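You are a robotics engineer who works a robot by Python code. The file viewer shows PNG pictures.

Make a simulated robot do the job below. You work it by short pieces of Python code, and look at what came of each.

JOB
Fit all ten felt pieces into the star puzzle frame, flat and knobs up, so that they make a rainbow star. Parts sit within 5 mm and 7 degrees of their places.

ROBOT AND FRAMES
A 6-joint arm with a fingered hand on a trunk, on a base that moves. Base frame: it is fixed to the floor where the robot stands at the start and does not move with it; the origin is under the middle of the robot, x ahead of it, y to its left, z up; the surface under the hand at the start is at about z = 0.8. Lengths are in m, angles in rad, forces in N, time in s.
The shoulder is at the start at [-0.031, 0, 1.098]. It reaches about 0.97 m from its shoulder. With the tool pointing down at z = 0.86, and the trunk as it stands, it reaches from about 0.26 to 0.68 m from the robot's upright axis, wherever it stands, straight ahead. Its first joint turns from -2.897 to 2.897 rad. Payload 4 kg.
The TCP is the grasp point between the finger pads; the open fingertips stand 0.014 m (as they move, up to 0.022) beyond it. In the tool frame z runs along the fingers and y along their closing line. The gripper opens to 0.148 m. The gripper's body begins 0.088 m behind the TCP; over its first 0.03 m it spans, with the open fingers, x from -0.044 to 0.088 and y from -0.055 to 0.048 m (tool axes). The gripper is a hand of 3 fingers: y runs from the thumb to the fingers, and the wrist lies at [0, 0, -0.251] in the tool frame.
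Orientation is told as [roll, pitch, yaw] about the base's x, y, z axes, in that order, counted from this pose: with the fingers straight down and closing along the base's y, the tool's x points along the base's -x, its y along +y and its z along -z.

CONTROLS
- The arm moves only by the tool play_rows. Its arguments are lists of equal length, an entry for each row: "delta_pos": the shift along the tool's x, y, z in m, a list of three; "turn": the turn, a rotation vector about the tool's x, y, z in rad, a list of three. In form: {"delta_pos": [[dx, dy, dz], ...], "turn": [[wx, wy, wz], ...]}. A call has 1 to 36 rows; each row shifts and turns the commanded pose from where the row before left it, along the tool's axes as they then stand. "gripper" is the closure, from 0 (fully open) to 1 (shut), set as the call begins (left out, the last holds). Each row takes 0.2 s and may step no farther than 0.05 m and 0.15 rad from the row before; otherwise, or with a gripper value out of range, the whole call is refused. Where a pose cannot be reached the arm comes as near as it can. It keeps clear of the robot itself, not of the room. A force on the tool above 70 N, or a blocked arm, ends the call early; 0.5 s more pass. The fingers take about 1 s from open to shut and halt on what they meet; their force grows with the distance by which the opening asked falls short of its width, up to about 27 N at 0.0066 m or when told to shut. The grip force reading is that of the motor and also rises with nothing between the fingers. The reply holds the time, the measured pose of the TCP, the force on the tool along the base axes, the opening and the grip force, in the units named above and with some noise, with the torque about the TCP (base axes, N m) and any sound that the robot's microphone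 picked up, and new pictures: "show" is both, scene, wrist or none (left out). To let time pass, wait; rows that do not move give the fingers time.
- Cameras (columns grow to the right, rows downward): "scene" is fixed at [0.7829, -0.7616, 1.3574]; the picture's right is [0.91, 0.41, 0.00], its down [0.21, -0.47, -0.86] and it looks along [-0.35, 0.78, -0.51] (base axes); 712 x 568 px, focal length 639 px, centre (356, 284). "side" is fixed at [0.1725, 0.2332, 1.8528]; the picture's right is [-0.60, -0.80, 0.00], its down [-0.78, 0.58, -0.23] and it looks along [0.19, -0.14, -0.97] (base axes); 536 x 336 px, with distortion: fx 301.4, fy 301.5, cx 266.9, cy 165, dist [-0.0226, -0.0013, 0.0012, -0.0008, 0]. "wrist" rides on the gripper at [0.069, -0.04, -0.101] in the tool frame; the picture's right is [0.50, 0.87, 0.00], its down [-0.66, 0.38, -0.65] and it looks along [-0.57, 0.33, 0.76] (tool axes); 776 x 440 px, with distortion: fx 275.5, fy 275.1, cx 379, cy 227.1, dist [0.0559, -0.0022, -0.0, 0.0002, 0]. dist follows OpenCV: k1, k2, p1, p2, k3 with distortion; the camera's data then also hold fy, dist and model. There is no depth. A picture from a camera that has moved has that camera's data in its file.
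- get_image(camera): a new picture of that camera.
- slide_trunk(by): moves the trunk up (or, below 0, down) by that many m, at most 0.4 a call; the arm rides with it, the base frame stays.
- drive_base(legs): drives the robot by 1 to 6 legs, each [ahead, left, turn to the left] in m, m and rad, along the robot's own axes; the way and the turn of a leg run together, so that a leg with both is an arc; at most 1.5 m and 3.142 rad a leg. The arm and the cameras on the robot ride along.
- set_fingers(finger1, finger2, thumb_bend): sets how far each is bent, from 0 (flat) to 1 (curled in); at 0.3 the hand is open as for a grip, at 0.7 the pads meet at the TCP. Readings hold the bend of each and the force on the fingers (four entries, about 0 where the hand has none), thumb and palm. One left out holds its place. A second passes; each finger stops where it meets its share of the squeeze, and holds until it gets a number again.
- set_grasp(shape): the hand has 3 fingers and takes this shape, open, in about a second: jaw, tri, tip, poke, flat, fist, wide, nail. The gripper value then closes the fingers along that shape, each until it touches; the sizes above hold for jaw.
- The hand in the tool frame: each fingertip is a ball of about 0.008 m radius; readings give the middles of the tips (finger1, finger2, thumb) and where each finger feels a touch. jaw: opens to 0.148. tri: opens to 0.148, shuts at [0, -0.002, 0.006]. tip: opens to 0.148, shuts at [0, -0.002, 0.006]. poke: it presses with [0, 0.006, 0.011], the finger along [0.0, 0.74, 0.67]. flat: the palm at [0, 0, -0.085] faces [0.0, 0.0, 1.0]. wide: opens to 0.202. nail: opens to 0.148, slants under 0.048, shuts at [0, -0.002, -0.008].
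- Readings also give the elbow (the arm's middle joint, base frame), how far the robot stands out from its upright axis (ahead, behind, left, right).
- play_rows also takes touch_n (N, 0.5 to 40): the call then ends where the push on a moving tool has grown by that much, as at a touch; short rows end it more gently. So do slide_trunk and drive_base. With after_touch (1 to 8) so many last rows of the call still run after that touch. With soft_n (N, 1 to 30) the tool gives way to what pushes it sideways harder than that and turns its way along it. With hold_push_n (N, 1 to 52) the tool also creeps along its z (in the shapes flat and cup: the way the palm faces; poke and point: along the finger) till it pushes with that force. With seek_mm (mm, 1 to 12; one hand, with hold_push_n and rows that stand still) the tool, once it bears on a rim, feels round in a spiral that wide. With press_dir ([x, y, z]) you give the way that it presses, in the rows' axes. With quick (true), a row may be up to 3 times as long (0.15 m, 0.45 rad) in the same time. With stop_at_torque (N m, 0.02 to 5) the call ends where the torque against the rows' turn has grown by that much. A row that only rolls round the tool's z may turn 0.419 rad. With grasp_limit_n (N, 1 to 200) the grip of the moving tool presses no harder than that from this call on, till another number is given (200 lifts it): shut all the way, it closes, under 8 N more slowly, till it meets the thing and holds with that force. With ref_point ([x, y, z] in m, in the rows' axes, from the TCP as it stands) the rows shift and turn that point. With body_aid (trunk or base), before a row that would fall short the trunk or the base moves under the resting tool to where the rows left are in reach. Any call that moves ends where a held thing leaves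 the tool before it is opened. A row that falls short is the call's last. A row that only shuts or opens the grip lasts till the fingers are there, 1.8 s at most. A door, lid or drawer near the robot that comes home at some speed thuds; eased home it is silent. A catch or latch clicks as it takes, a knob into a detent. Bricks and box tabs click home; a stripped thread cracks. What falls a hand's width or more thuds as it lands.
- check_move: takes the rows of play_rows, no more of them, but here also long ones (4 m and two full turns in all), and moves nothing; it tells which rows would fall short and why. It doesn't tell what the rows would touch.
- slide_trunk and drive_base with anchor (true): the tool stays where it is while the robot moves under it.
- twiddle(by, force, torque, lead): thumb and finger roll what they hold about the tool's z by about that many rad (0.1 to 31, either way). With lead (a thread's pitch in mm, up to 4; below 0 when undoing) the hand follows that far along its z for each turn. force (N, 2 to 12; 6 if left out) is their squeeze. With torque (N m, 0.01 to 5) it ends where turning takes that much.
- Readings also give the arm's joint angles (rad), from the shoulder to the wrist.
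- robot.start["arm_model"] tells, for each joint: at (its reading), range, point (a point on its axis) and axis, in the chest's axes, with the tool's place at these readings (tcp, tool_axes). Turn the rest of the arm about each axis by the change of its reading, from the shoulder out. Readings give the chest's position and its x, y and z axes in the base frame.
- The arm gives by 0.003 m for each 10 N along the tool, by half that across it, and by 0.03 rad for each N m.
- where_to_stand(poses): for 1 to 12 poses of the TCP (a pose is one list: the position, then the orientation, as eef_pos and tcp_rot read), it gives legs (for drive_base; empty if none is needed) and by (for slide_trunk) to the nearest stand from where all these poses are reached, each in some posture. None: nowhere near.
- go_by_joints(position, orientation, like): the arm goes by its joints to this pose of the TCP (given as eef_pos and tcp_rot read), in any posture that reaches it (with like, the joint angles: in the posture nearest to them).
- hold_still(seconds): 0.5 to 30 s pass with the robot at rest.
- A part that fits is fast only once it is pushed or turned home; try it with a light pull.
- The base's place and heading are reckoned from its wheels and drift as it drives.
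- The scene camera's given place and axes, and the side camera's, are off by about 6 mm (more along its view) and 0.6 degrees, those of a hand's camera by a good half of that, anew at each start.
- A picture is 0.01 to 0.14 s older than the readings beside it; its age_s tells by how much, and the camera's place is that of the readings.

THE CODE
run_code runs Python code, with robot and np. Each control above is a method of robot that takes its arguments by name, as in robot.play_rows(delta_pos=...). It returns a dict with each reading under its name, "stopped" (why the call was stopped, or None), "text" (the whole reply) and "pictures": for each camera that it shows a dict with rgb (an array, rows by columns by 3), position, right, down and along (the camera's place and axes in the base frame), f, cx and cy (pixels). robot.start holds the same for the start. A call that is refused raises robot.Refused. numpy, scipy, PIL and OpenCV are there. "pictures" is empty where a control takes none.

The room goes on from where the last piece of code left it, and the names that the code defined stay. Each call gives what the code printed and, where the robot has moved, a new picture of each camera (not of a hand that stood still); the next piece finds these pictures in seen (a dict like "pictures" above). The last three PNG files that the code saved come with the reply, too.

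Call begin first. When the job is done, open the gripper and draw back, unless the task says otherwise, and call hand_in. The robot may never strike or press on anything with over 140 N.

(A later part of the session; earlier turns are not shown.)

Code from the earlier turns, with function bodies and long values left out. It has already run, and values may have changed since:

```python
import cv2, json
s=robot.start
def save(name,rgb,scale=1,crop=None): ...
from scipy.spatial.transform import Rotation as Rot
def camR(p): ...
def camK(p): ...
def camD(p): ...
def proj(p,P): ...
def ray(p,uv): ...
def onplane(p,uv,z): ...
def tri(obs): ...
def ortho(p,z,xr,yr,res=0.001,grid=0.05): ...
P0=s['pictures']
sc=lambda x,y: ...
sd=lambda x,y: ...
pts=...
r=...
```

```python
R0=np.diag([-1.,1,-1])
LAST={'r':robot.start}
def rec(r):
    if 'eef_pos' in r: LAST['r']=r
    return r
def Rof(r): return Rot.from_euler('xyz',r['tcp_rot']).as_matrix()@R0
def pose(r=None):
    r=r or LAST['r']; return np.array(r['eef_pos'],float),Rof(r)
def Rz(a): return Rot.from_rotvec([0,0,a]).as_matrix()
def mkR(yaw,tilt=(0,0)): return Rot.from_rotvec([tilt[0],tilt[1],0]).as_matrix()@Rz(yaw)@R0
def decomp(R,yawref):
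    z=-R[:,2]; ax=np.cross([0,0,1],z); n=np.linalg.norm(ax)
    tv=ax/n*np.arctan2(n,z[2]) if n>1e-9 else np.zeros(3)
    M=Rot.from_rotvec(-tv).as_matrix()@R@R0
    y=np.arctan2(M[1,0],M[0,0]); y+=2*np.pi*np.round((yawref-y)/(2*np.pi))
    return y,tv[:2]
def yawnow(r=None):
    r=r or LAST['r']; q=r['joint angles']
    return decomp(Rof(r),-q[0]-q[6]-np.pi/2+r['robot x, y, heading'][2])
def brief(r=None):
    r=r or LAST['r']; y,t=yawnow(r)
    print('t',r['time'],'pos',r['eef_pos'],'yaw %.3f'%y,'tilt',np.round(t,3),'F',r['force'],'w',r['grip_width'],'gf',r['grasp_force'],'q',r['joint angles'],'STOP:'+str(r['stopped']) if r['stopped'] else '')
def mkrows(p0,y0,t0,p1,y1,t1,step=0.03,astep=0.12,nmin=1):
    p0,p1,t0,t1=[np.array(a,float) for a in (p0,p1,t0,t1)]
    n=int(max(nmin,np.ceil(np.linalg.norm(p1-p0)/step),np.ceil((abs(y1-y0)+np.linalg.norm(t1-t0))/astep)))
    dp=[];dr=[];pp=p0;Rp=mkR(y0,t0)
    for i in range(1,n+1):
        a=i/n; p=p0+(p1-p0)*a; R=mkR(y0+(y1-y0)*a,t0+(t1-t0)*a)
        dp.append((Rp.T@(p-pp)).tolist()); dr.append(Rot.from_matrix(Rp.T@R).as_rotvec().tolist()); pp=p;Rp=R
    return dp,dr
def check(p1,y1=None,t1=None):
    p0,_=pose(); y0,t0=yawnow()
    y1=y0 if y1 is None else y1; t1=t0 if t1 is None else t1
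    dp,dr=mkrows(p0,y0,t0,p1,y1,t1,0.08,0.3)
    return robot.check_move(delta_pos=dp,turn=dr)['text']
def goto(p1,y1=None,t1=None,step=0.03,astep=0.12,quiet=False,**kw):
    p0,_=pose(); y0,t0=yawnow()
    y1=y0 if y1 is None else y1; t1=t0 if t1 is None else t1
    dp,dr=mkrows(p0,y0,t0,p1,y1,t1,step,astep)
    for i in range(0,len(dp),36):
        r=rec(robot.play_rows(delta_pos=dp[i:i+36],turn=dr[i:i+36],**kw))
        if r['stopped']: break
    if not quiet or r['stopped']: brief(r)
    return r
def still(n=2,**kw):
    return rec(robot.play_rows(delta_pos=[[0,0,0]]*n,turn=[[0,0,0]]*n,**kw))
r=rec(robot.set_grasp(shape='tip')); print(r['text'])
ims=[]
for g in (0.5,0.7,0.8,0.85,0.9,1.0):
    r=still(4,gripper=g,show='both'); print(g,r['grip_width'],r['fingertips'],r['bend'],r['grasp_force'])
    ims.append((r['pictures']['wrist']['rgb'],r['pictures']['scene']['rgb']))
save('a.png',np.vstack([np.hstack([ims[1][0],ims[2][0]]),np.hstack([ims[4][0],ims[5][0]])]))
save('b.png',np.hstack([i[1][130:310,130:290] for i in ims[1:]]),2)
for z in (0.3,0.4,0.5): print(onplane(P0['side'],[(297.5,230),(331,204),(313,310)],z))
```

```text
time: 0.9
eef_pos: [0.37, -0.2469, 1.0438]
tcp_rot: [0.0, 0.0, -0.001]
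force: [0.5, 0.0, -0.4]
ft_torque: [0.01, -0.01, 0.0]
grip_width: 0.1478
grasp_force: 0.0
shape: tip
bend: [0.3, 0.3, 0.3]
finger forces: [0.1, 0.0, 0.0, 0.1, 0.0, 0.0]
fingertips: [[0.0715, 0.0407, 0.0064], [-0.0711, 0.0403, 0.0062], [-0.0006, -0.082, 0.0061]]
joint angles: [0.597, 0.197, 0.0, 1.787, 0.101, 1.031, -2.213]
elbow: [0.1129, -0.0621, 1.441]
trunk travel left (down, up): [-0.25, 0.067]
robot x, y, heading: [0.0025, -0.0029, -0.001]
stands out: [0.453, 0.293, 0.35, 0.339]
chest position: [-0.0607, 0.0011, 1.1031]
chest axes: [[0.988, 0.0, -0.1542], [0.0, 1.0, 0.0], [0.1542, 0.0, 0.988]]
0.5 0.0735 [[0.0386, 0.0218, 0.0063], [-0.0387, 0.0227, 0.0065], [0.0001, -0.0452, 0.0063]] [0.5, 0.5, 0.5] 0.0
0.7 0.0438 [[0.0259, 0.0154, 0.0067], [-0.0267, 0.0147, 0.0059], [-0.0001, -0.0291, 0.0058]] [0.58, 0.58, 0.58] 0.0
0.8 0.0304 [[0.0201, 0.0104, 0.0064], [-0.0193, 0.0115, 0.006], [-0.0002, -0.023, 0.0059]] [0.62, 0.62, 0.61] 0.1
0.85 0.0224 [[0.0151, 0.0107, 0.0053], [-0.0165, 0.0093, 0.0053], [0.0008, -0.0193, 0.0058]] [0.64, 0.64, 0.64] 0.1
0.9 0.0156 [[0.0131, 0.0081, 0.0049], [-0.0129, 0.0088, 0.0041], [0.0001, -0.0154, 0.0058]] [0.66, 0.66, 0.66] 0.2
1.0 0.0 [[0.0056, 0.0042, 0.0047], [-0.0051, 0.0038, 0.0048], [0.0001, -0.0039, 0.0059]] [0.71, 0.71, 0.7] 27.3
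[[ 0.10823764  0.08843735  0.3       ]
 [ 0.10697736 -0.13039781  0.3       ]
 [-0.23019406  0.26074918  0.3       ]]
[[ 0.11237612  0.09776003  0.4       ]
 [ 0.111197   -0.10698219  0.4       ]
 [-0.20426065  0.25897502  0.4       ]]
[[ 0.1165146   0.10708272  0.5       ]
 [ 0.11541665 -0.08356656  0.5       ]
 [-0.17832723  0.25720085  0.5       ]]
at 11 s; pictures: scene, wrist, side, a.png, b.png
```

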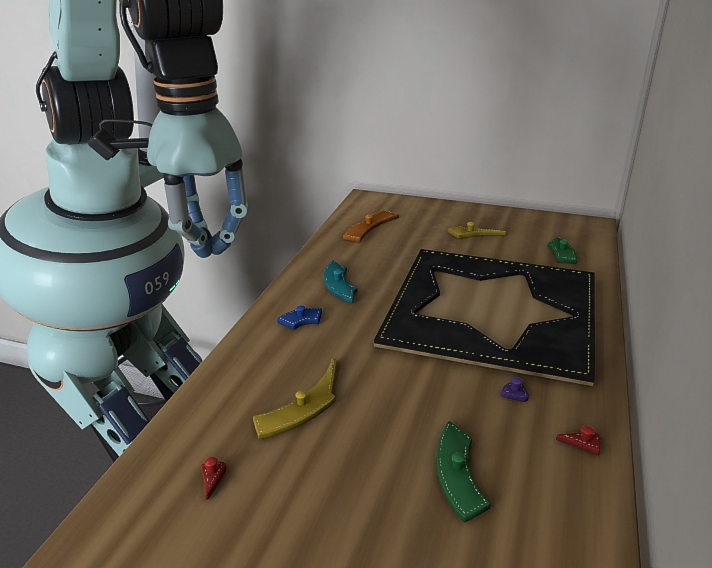

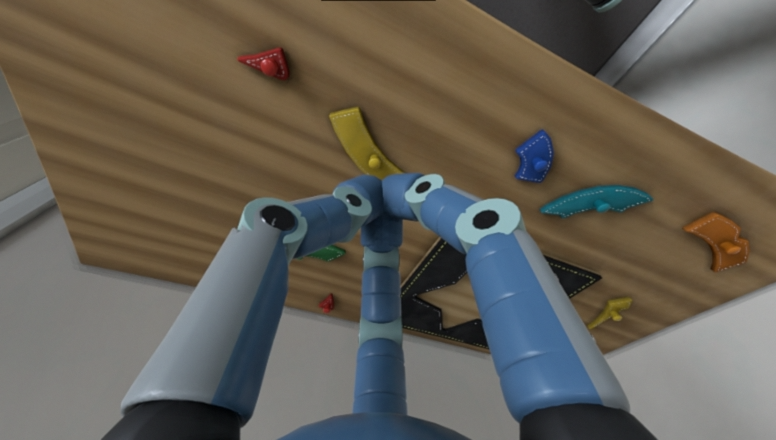

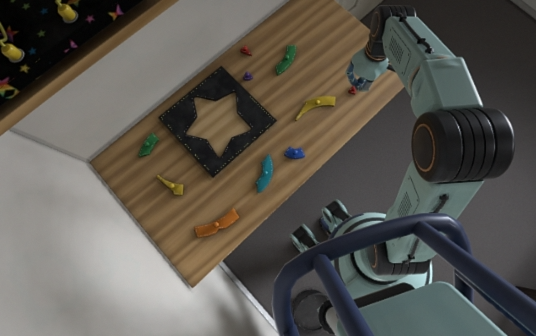

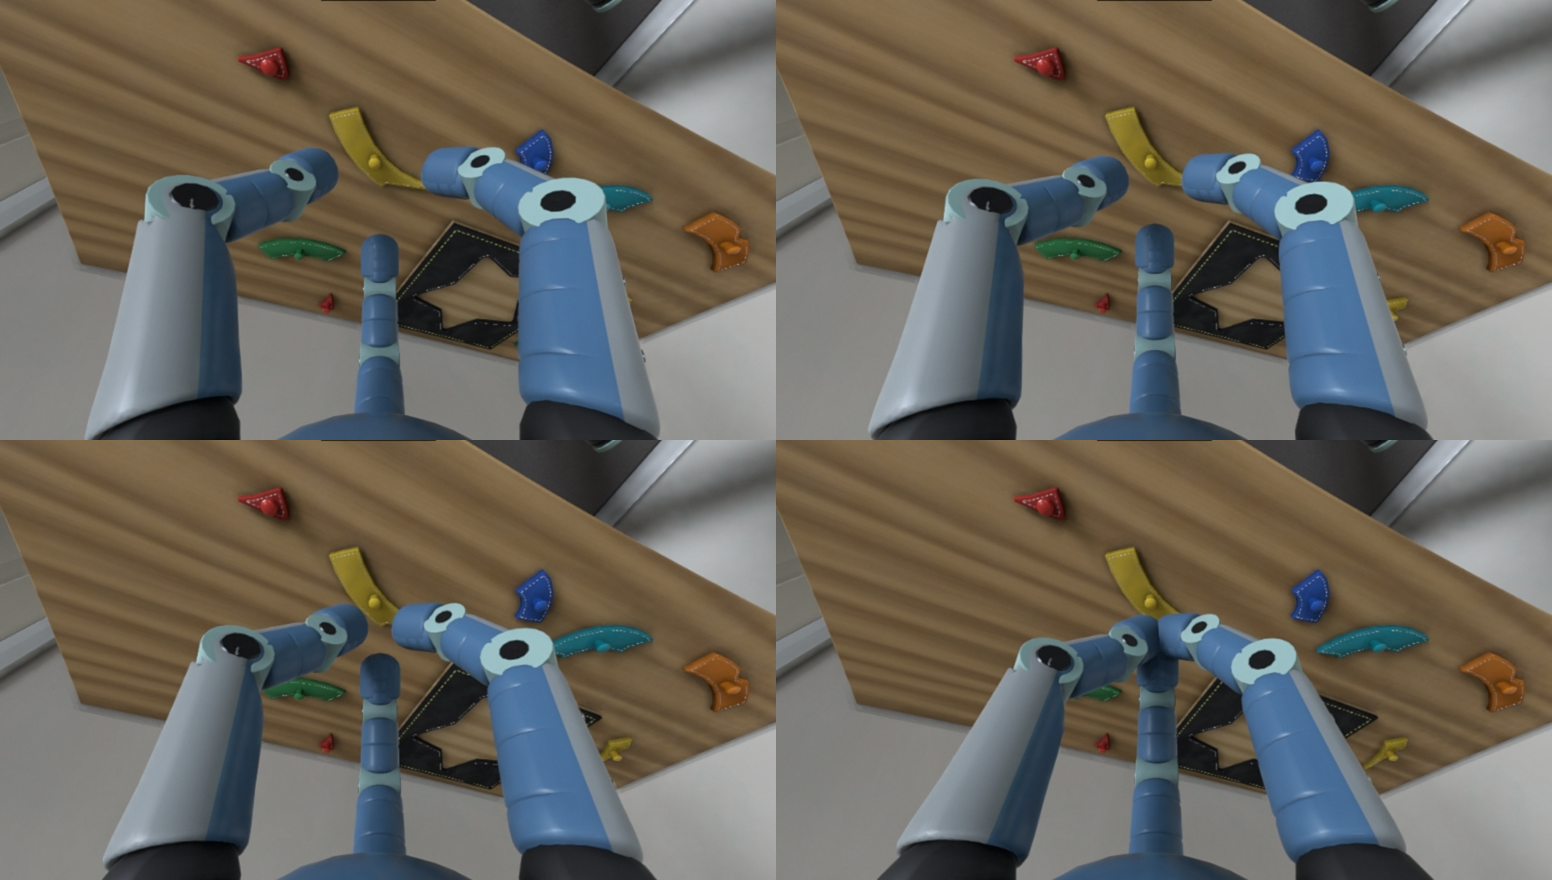

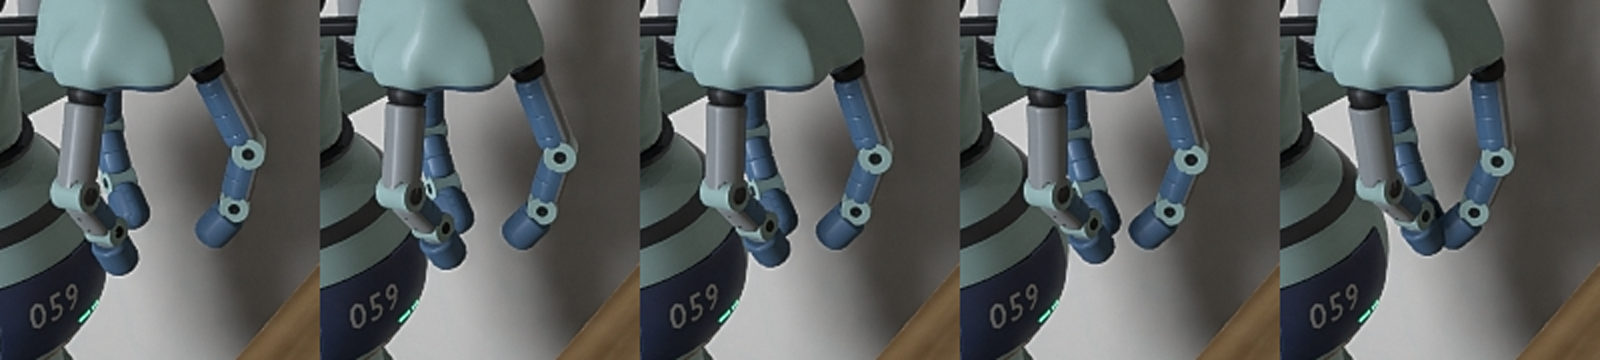

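```python
ims=[]
for sh in ('jaw','tri','nail','tip'):
    r=rec(robot.set_grasp(shape=sh))
    r=still(6,gripper=0.9,show='both',grasp_limit_n=10); print(sh,r['grip_width'],r['fingertips'],r['bend'],r['grasp_force'])
    ims.append((r['pictures']['wrist']['rgb'],r['pictures']['scene']['rgb']))
r=rec(robot.set_grasp(shape='wide')); r=still(2,show='both'); ims.append((r['pictures']['wrist']['rgb'],r['pictures']['scene']['rgb']))
save('a.png',np.vstack([np.hstack([ims[0][0],ims[1][0]]),np.hstack([ims[2][0],ims[3][0]])]))
save('b.png',np.hstack([i[1][150:290,150:270] for i in ims[:4]]),3)
```

```text
jaw 0.0139 [[0.0128, 0.0074, 0.0059], [-0.0141, 0.0072, 0.0054], [0.0006, -0.0148, 0.0064]] [0.66, 0.66, 0.66] 0.1
tri 0.014 [[0.0119, 0.0075, 0.0054], [-0.0134, 0.0087, 0.005], [0.0004, -0.0151, 0.0067]] [0.66, 0.66, 0.66] 0.0
nail 0.015 [[0.0135, 0.0076, -0.0087], [-0.014, 0.0078, -0.0086], [-0.0001, -0.0153, -0.0074]] [0.71, 0.71, 0.59] 0.1
tip 0.0144 [[0.0127, 0.007, 0.0053], [-0.0132, 0.0068, 0.0059], [0.0003, -0.0144, 0.0064]] [0.66, 0.66, 0.66] 0.0
at 31 s; pictures: scene, wrist, side, a.png, b.png
```

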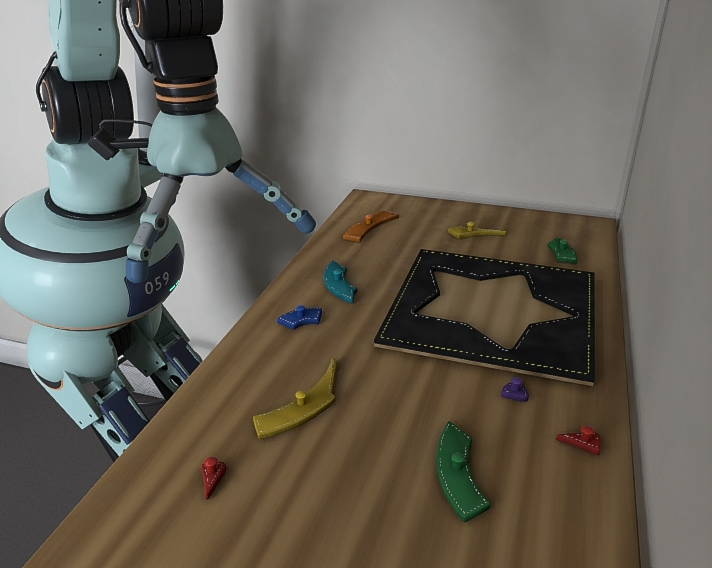

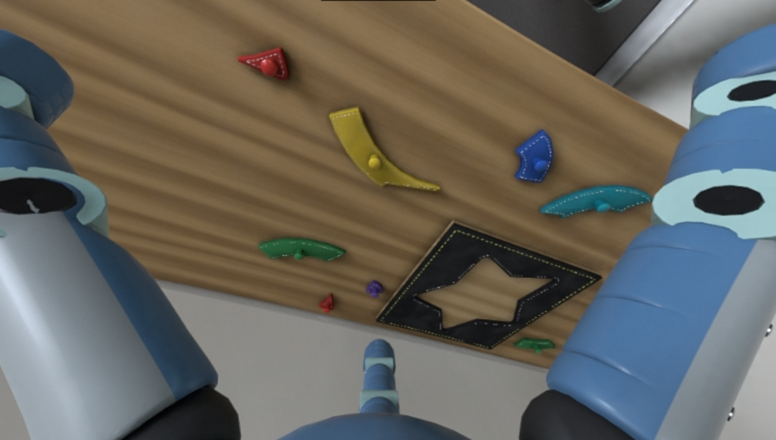

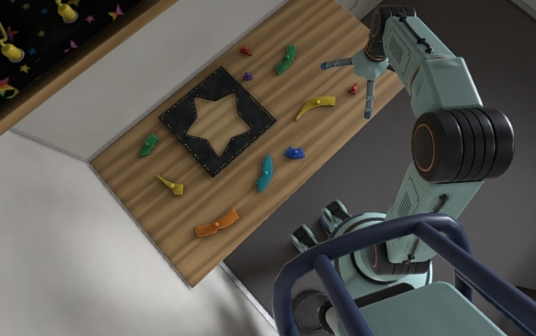

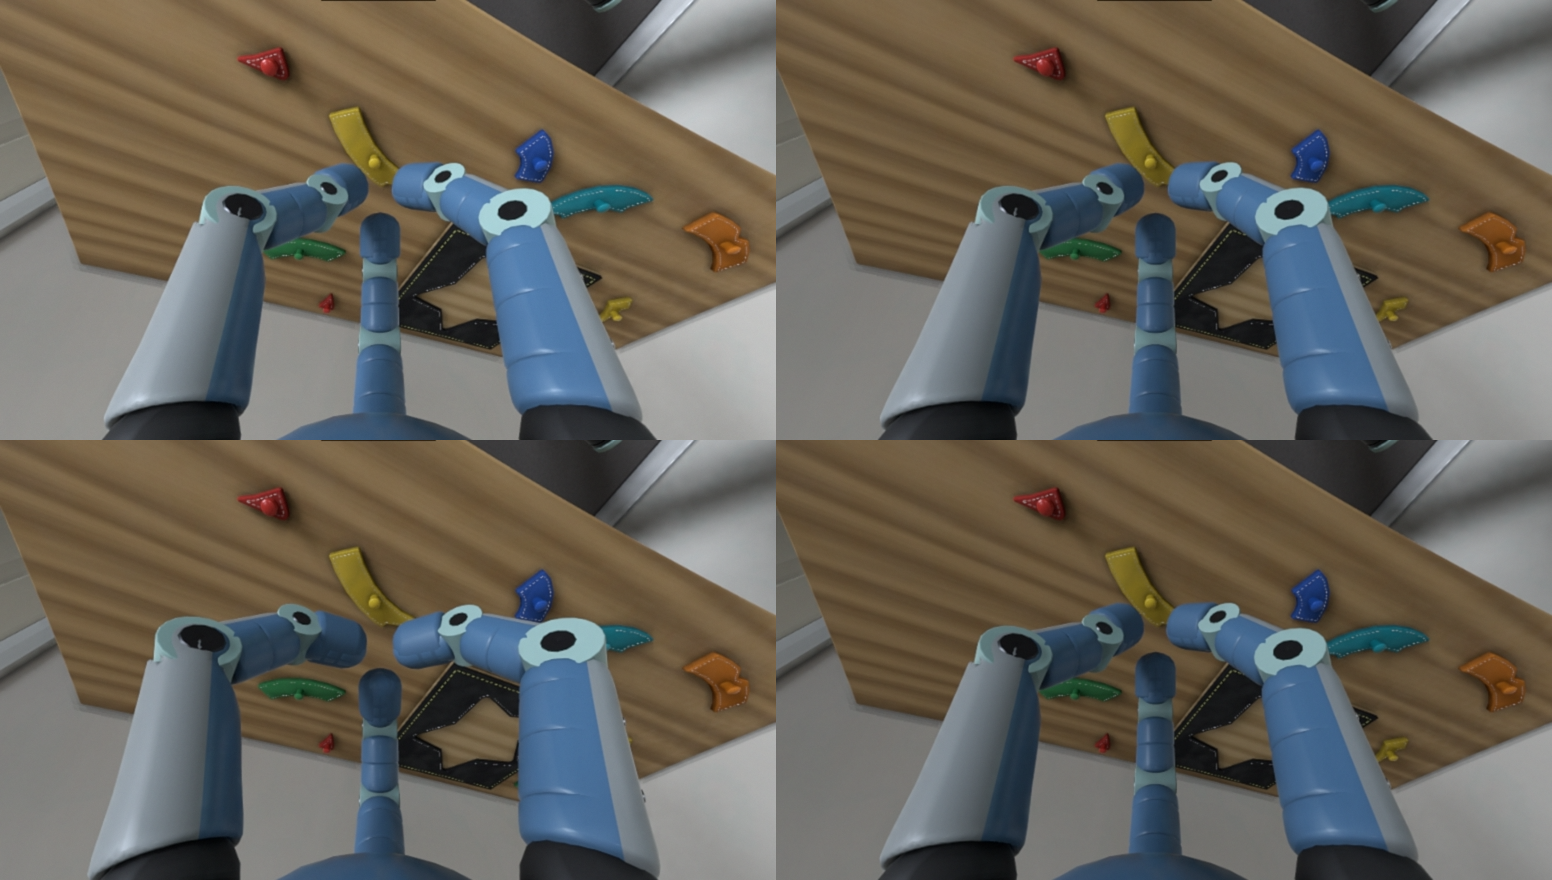

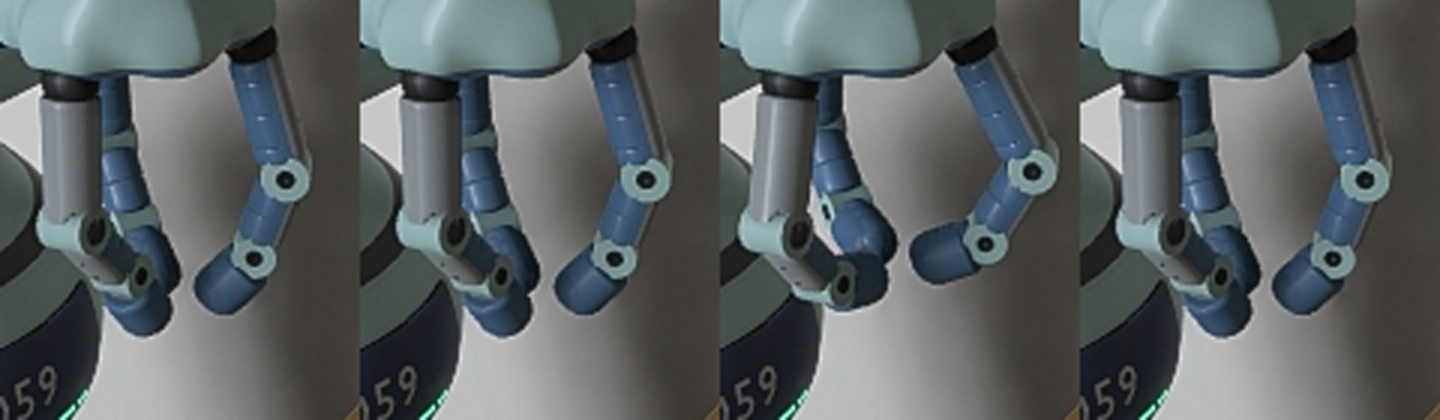

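```python
r=rec(robot.set_grasp(shape='tip')); r=still(3,gripper=0.8)
print(check([0.22,-0.38,1.04],-0.5))
r=goto([0.22,-0.38,1.04],-0.5); print(r['stands out'])
print(check([0.0,-0.42,1.04],-0.5))
r=goto([0.0,-0.42,1.04],-0.5); print(r['stands out'],r['elbow'])
```

```text
every row is in reach
fingertips at the last pose, as now bent (base frame): [[0.209, -0.363, 1.034], [0.242, -0.381, 1.034], [0.209, -0.402, 1.034]]
t 37.0 pos [0.2218, -0.3831, 1.0409] yaw -0.496 tilt [ 0.002 -0.003] F [0.2, 0.2, 0.8] w 0.028 gf 0.0 q [1.052, 0.216, 0.0, 1.84, 0.164, 1.014, -2.208] 
[0.285, 0.293, 0.351, 0.444]
every row is in reach
fingertips at the last pose, as now bent (base frame): [[-0.012, -0.398, 1.035], [0.021, -0.417, 1.035], [-0.013, -0.438, 1.035]]
t 39.1 pos [-0.0011, -0.418, 1.0406] yaw -0.502 tilt [-0.002 -0.002] F [-0.4, 0.5, -0.8] w 0.028 gf 0.1 q [1.574, 0.199, 0.0, 1.974, 0.188, 0.976, -2.751] 
[0.26, 0.293, 0.351, 0.48] [0.0246, -0.1109, 1.4537]
at 39 s; pictures: scene, wrist, side
```

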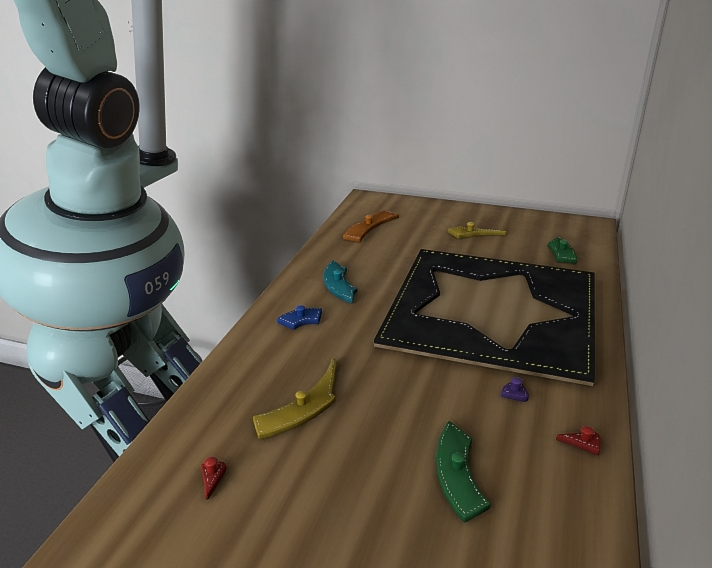

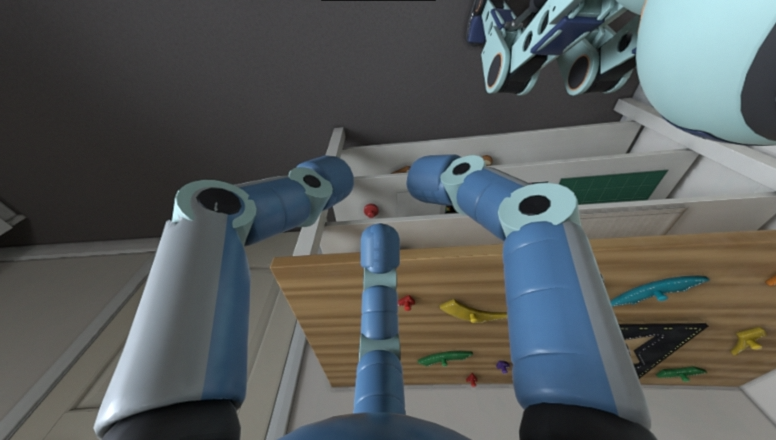

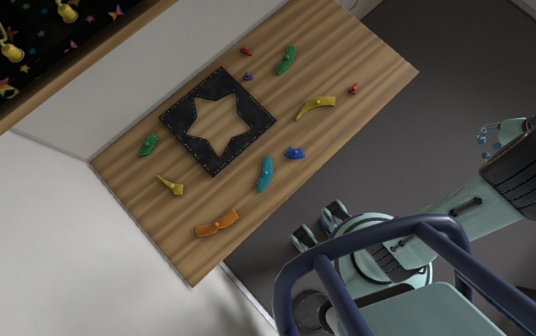

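```python
r=rec(robot.set_grasp(shape='wide'))
r=goto([0.05,-0.42,1.04],0.2); A=robot.get_image(camera='wrist')
print(A.keys())
A=A['pictures']['wrist']
r=goto([0.12,-0.36,0.93],0.5); B=robot.get_image(camera='wrist')['pictures']['wrist']
save('a.png',A['rgb'],2); save('b.png',B['rgb'],2)
```

```text
t 41.4 pos [0.026, -0.4183, 1.0398] yaw -0.158 tilt [-0.001  0.014] F [-0.1, 0.1, -0.3] w 0.1991 gf 0.0 q [1.501, 0.199, 0.0, 1.96, 0.169, 0.977, -3.007] 
dict_keys(['stopped', 'text', 'taken', 'pictures'])
t 41.8 pos [0.0318, -0.4157, 1.0339] yaw -0.130 tilt [-0.001  0.014] F [0.0, 0.4, -0.2] w 0.1991 gf 0.2 q [1.48, 0.199, 0.0, 1.976, 0.171, 0.958, -3.018]
at 42 s; pictures: scene, wrist, side, a.png, b.png
```

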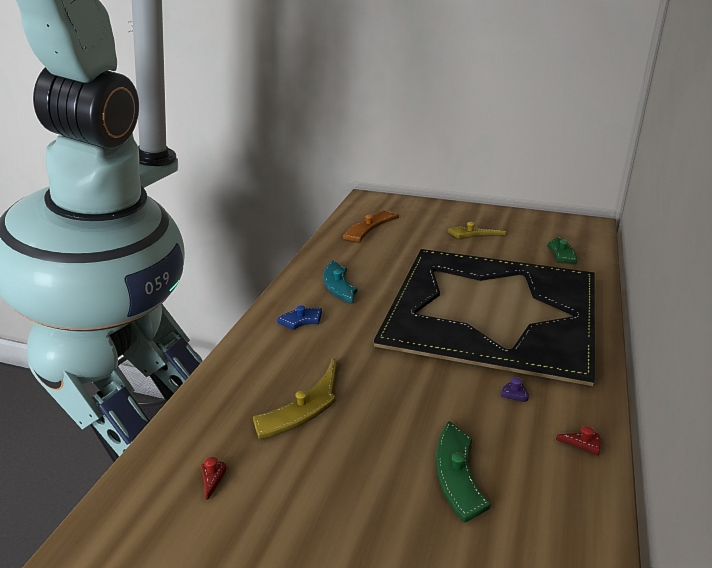

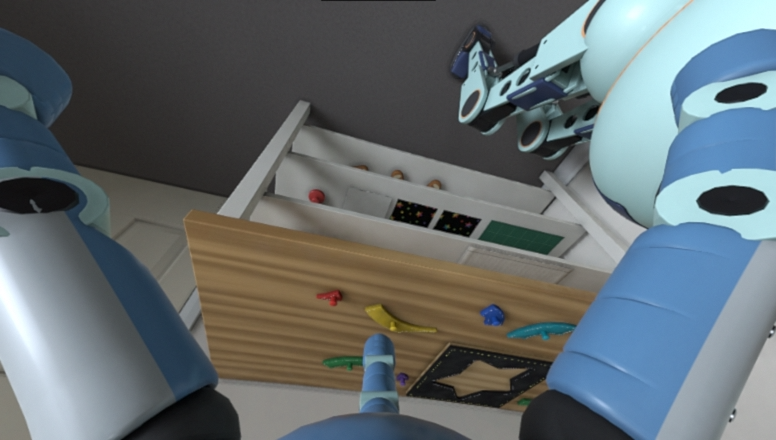

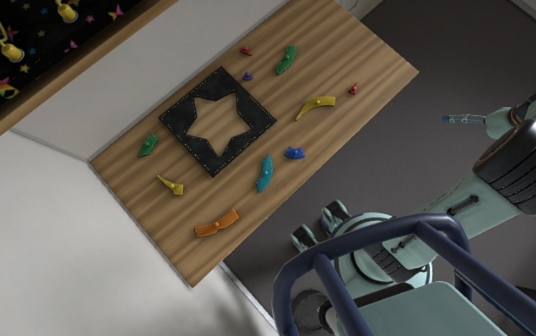

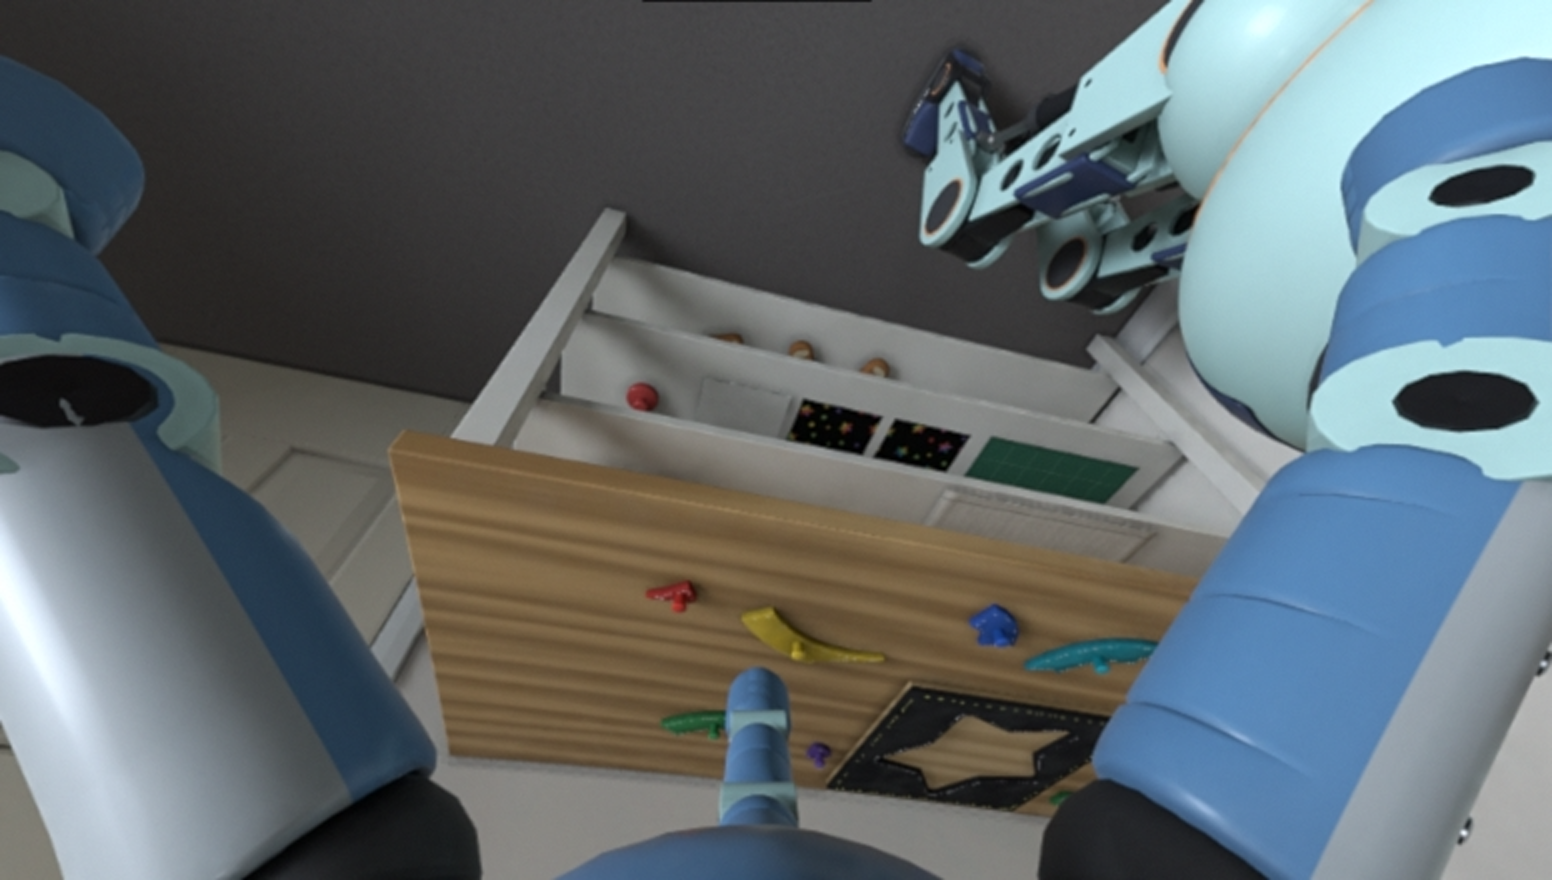

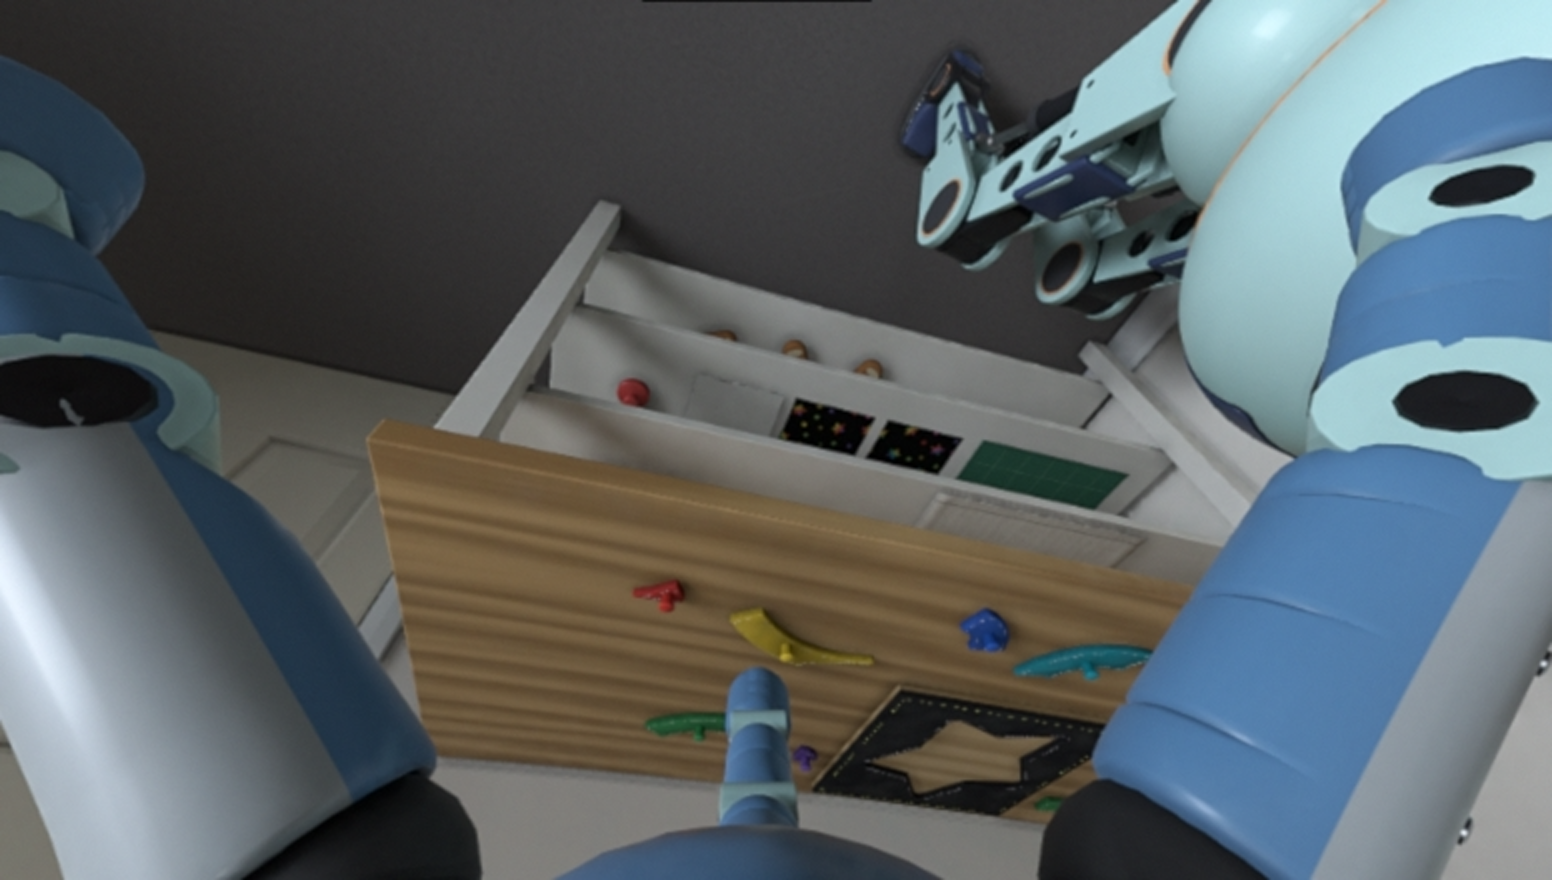

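```python
print('legs',onplane(A,[(304,104),(313,106),(548,167)],0.0))
print('foot',onplane(A,[(453,73),(463,79)],0.02))
print('table corner',onplane(A,[(195,225)],0.795))
print('knee',tri([(A,np.array([480,128.])),(P0['side'],np.array([328,203.]))]),tri([(A,np.array([540,152.])),(P0['side'],np.array([297,229.]))]))
AM=robot.start['arm_model']
def FK(q):
    T=np.eye(4)
    for i in range(7):
        a=np.array(AM['axis'][i]); 
        if not a.any(): continue
        a=a/np.linalg.norm(a); c=np.array(AM['point'][i]); R=Rot.from_rotvec(a*(q[i]-AM['at'][i])).as_matrix()
        M=np.eye(4); M[:3,:3]=R; M[:3,3]=c-R@c; T=T@M
    return T[:3,:3]@np.array(AM['tcp'])+T[:3,3], T[:3,:3]@np.array(AM['tool_axes']).T
def FKb(q,r=None):
    r=r or LAST['r']; C=np.array(r['chest axes']).T; p,R=FK(q); return C@p+np.array(r['chest position']),C@R
from scipy.optimize import least_squares
IDX=[0,1,3,4,5,6]
def IK(p,yaw,tilt=(0,0),r=None):
    r=r or LAST['r']; Rt=mkR(yaw,tilt); c=np.array(r['chest position']); h=r['robot x, y, heading'][2]
    az=np.arctan2(p[1]-c[1],p[0]-c[0]-0.03)
    q0=np.array([-(az-h),0.4,0,1.4,0,1.1,az-yaw-np.pi/2])
    def f(x):
        q=np.zeros(7); q[IDX]=x; pp,R=FKb(q,r); return np.r_[pp-p,0.3*Rot.from_matrix(R@Rt.T).as_rotvec()]
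    o=least_squares(f,q0[IDX]); q=np.zeros(7); q[IDX]=o.x
    rg=np.array(AM['range']); ok=np.linalg.norm(o.fun)<1e-3 and all((q[IDX]>rg[IDX,0]+0.02)&(q[IDX]<rg[IDX,1]-0.02))
    return np.round(q,3),ok,round(float(np.linalg.norm(o.fun)),4)
print(FKb(LAST['r']['joint angles'])[0],LAST['r']['eef_pos'])
_goto=goto
def goto(p1,y1=None,t1=None,force=False,**kw):
    y0,t0=yawnow(); y=y0 if y1 is None else y1; t=t0 if t1 is None else t1
    q,ok,e=IK(np.array(p1,float),y,t)
    if not ok and not force: raise RuntimeError('IK not ok %s %s'%(q,e))
    r=_goto(p1,y,t,**kw)
    if not r['stopped'] and 'touch_n' not in kw and np.linalg.norm(np.array(r['eef_pos'])-p1)>0.012: print(r['text']); raise RuntimeError('fell short')
    return r
r=goto([0.15,-0.38,1.05],-0.6,(0,0))
r=goto([0.36,-0.22,1.05],-0.5,(0,0))
r=goto([0.42,0.05,1.03],-0.5,(0,0)); print(r['text'])
```

```text
legs [[ 0.36655461 -0.59741198  0.        ]
 [ 0.36101874 -0.56350028  0.        ]
 [ 0.24760761  0.48363818  0.        ]]
foot [[ 0.06635041 -0.11705474  0.02      ]
 [ 0.07031618 -0.07324545  0.02      ]]
table corner [[ 0.32457867 -0.61747319  0.795     ]]
knee (array([ 0.11886416, -0.0961478 ,  0.40242313]), [array([-1.6,  1.5]), array([0.3, 1. ])]) (array([0.11554694, 0.09798236, 0.40589398]), [array([-0.7,  0.6]), array([0.2, 0.4])])
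[ 0.03297974 -0.41518277  1.034069  ] [0.0318, -0.4157, 1.0339]
t 43.3 pos [0.1492, -0.3801, 1.0504] yaw -0.602 tilt [-0.005  0.012] F [-0.3, -0.7, 0.2] w 0.1991 gf 0.1 q [1.194, 0.133, 0.0, 1.953, 0.157, 1.004, -2.243] 
t 45.5 pos [0.3603, -0.2219, 1.0509] yaw -0.499 tilt [ 0.006 -0.006] F [0.7, 0.5, -0.5] w 0.1991 gf 0.1 q [0.564, 0.131, 0.0, 1.855, 0.105, 1.023, -1.684] 
t 47.9 pos [0.4219, 0.0495, 1.0296] yaw -0.505 tilt [0.001 0.   ] F [0.5, 0.5, 0.4] w 0.1991 gf 0.1 q [-0.119, 0.15, 0.0, 1.866, -0.021, 0.972, -0.941] 
time: 47.9
eef_pos: [0.4219, 0.0495, 1.0296]
tcp_rot: [0.001, 0.001, -0.505]
force: [0.5, 0.5, 0.4]
ft_torque: [-0.02, 0.01, -0.01]
grip_width: 0.1991
grasp_force: 0.1
shape: wide
bend: [0.08, 0.08, 0.0]
finger forces: [0.1, 0.0, 0.1, 0.0, 0.0, 0.0]
fingertips: [[0.0931, 0.0532, -0.0102], [-0.0928, 0.0533, -0.01], [0.0005, -0.1086, -0.0129]]
joint angles: [-0.119, 0.15, 0.0, 1.866, -0.021, 0.972, -0.941]
elbow: [0.1192, 0.0117, 1.4422]
joints allow a turn about the tool's z of: [3.84, -1.92]
trunk travel left (down, up): [-0.25, 0.067]
robot x, y, heading: [0.0025, -0.0029, -0.001]
stands out: [0.54, 0.293, 0.35, 0.26]
chest position: [-0.0607, 0.0011, 1.1031]
chest axes: [[0.988, 0.0, -0.1542], [0.0, 1.0, 0.0001], [0.1542, -0.0001, 0.988]]
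at 48 s; pictures: scene, wrist, side
```

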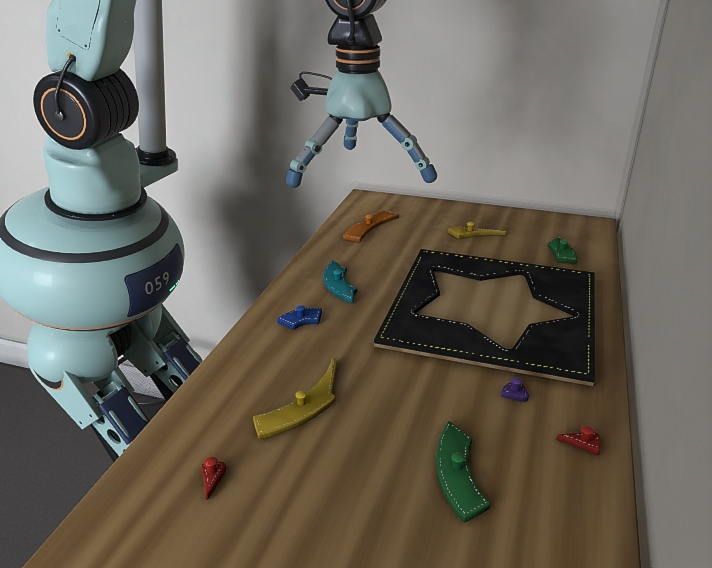

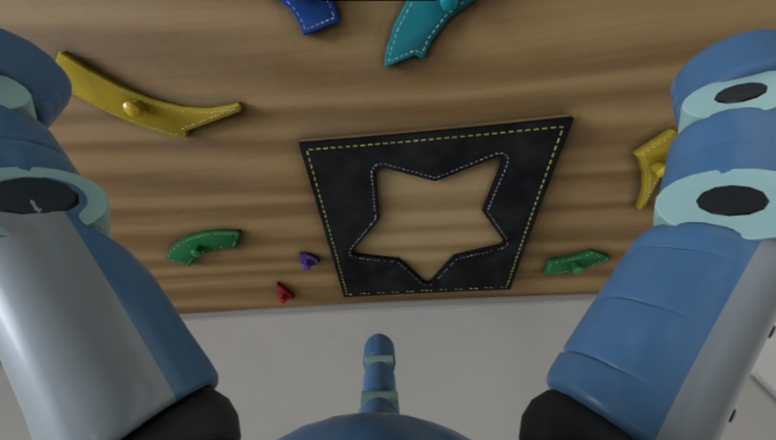

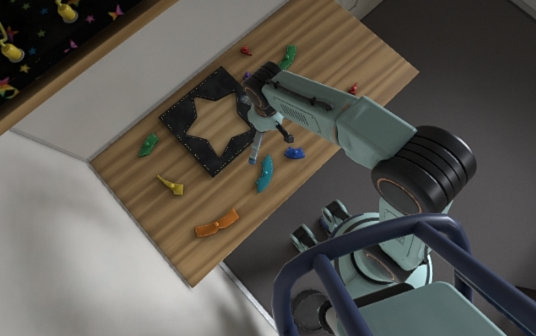

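```python
r=rec(robot.drive_base(legs=[[0.08,0.0,0.0]])); print(r['text'])
p=robot.get_image(camera='side')['pictures']['side']; print(p['position'])
```

```text
time: 49.4
eef_pos: [0.4976, 0.0493, 1.0302]
tcp_rot: [0.003, 0.001, -0.503]
force: [-0.8, 0.2, -0.2]
ft_torque: [-0.01, 0.0, -0.01]
grip_width: 0.1991
grasp_force: 0.1
shape: wide
bend: [0.08, 0.08, 0.0]
finger forces: [0.0, 0.1, 0.1, 0.1, 0.1, 0.0]
fingertips: [[0.0931, 0.0532, -0.0102], [-0.0928, 0.0533, -0.01], [0.0005, -0.1086, -0.0129]]
joint angles: [-0.117, 0.148, 0.0, 1.868, -0.017, 0.97, -0.944]
elbow: [0.1963, 0.0116, 1.4451]
trunk travel left (down, up): [-0.25, 0.067]
robot x, y, heading: [0.0781, -0.0003, -0.001]
stands out: [0.539, 0.293, 0.35, 0.26]
chest position: [0.0179, -0.0001, 1.1022]
chest axes: [[0.9881, -0.0015, -0.1538], [0.0015, 1.0, 0.0], [0.1538, -0.0002, 0.9881]]
[0.1725 0.2332 1.8528]
at 49 s; pictures: scene, wrist, side
```

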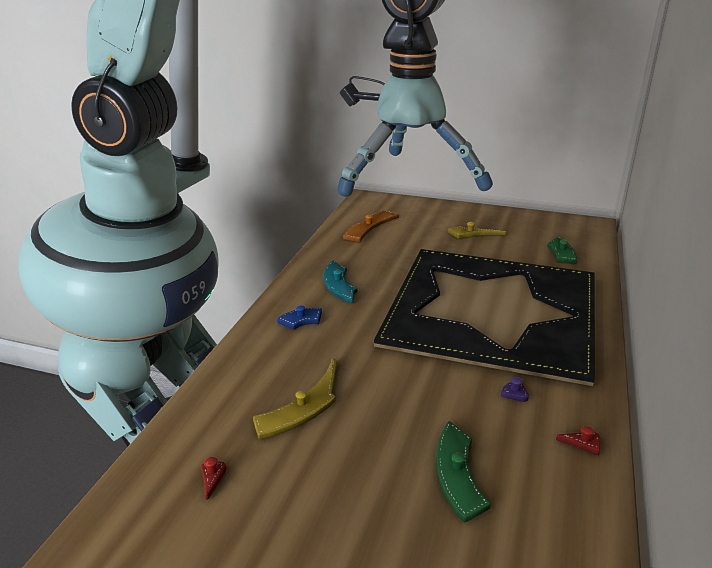

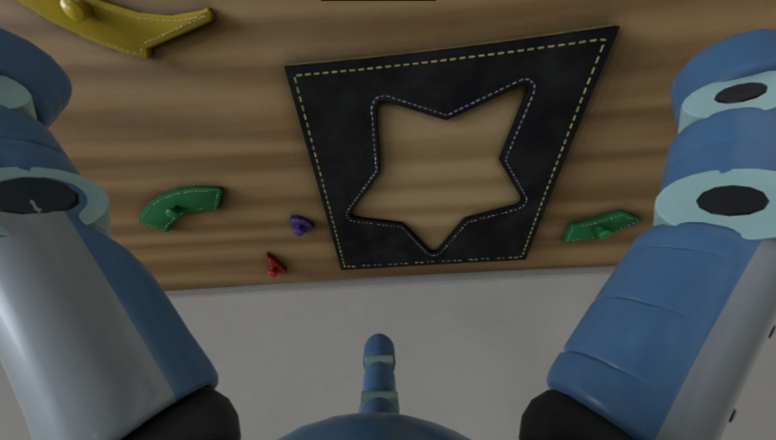

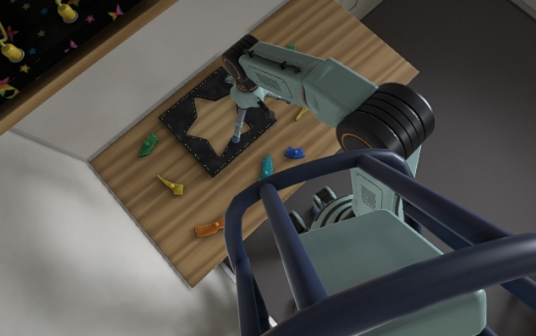

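```python
import pickle
VIEWS=[]
def snap(tag=None,n=1,wait=True):
    if wait: still(1)
    p=robot.get_image(camera='wrist')['pictures']['wrist']; p=dict(p)
    if n>1:
        acc=p['rgb'].astype(np.float32)
        for i in range(n-1): acc+=robot.get_image(camera='wrist')['pictures']['wrist']['rgb']
        p['rgb']=np.clip(acc/n+0.5,0,255).astype(np.uint8)
    p['tag']=tag; p['r']={k:v for k,v in LAST['r'].items() if k not in('pictures','text')}; VIEWS.append(p); return p
def viewpose(C,az,z,back):
    return np.array([C[0]-back*np.cos(az),C[1]-back*np.sin(az),z]),az-0.526
def sheet(ps,name,cols=3,scale=0.66):
    ims=[cv2.resize(p['rgb'],None,fx=scale,fy=scale,interpolation=cv2.INTER_AREA) for p in ps]
    while len(ims)%cols: ims.append(np.zeros_like(ims[0]))
    save(name,np.vstack([np.hstack(ims[i:i+cols]) for i in range(0,len(ims),cols)]))
C=(0.62,0.13)
plan=[(0,0.95,0.07),(0.8,0.95,0.07),(1.57,0.95,0.07),(1.57,0.90,0.04),(0,0.90,0.04),(-0.8,0.95,0.07),(-1.57,0.95,0.07),(-1.57,0.90,0.04),(-2.3,0.95,0.05),(-3.0,0.93,0.03)]
for az,z,b in plan:
    p,y=viewpose(C,az,z,b); print(az,IK(p,y))
for az,z,b in plan:
    p,y=viewpose(C,az,z,b); goto(p,y,(0,0)); snap('frame',2)
sheet(VIEWS,'a.png')
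```

```text
0 (array([-0.266,  0.409,  0.   ,  1.715, -0.053,  0.869, -0.749]), True, 0.0)
0.8 (array([-0.16 ,  0.43 ,  0.   ,  1.672, -0.031,  0.888, -1.669]), True, 0.0)
1.57 (array([-0.111,  0.536,  0.   ,  1.473, -0.02 ,  0.978, -2.496]), True, 0.0)
1.57 (array([-0.162,  0.617,  0.   ,  1.487, -0.032,  0.886, -2.436]), True, 0.0)
0 (array([-0.248,  0.55 ,  0.   ,  1.625, -0.052,  0.818, -0.766]), True, 0.0)
-0.8 (array([-0.347,  0.492,  0.   ,  1.57 , -0.065,  0.935,  0.135]), True, 0.0)
-1.57 (array([-0.351,  0.624,  0.   ,  1.323, -0.061,  1.05 ,  0.901]), True, 0.0)
-1.57 (array([-0.298,  0.664,  0.   ,  1.402, -0.056,  0.928,  0.852]), True, 0.0)
-2.3 (array([-0.281,  0.684,  0.   ,  1.203, -0.048,  1.107,  1.553]), True, 0.0)
-3.0 (array([-0.228,  0.672,  0.   ,  1.283, -0.04 ,  1.036,  2.2  ]), True, 0.0)
t 50.9 pos [0.5517, 0.1318, 0.9507] yaw -0.522 tilt [-0.001  0.005] F [0.9, -0.3, 0.1] w 0.1991 gf 0.1 q [-0.267, 0.417, 0.0, 1.703, -0.052, 0.876, -0.754] 
t 52.9 pos [0.5732, 0.0781, 0.9488] yaw 0.273 tilt [ 0.005 -0.002] F [0.1, 0.7, 0.3] w 0.1991 gf 0.0 q [-0.152, 0.433, 0.0, 1.672, -0.024, 0.881, -1.679] 
t 55.0 pos [0.6205, 0.0586, 0.9488] yaw 1.049 tilt [0.001 0.004] F [-0.1, -0.7, -0.2] w 0.1991 gf 0.0 q [-0.108, 0.538, 0.0, 1.475, -0.021, 0.979, -2.503] 
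t 56.1 pos [0.6203, 0.0899, 0.9011] yaw 1.046 tilt [ 0.002 -0.004] F [0.2, -0.7, 0.4] w 0.1991 gf 0.1 q [-0.162, 0.613, 0.0, 1.494, -0.031, 0.88, -2.438] 
t 59.5 pos [0.5785, 0.1308, 0.8999] yaw -0.534 tilt [-0.004 -0.001] F [0.6, -1.3, -0.2] w 0.1991 gf 0.1 q [-0.251, 0.545, 0.0, 1.635, -0.058, 0.81, -0.75] 
t 61.5 pos [0.573, 0.1809, 0.9503] yaw -1.324 tilt [-0.003 -0.003] F [0.0, 0.6, 0.1] w 0.1991 gf 0.0 q [-0.349, 0.492, 0.0, 1.571, -0.068, 0.934, 0.138] 
t 63.6 pos [0.618, 0.2002, 0.9495] yaw -2.099 tilt [-0.002  0.005] F [-0.2, 0.4, -0.9] w 0.1991 gf 0.0 q [-0.351, 0.62, 0.0, 1.333, -0.061, 1.049, 0.902] 
t 64.7 pos [0.6187, 0.1714, 0.9007] yaw -2.094 tilt [ 0.006 -0.002] F [0.9, 0.1, 0.0] w 0.1991 gf 0.1 q [-0.298, 0.66, 0.0, 1.414, -0.054, 0.916, 0.85] 
t 66.8 pos [0.6558, 0.1683, 0.9506] yaw -2.827 tilt [0.004 0.003] F [-0.7, 0.4, 0.0] w 0.1991 gf 0.1 q [-0.279, 0.688, 0.0, 1.196, -0.042, 1.112, 1.548] 
t 68.7 pos [0.649, 0.1336, 0.9298] yaw -3.526 tilt [ 0.001 -0.   ] F [-0.3, 0.2, -0.4] w 0.1991 gf 0.0 q [-0.227, 0.667, 0.0, 1.293, -0.04, 1.03, 2.199]
at 69 s; pictures: scene, wrist, side, a.png
```

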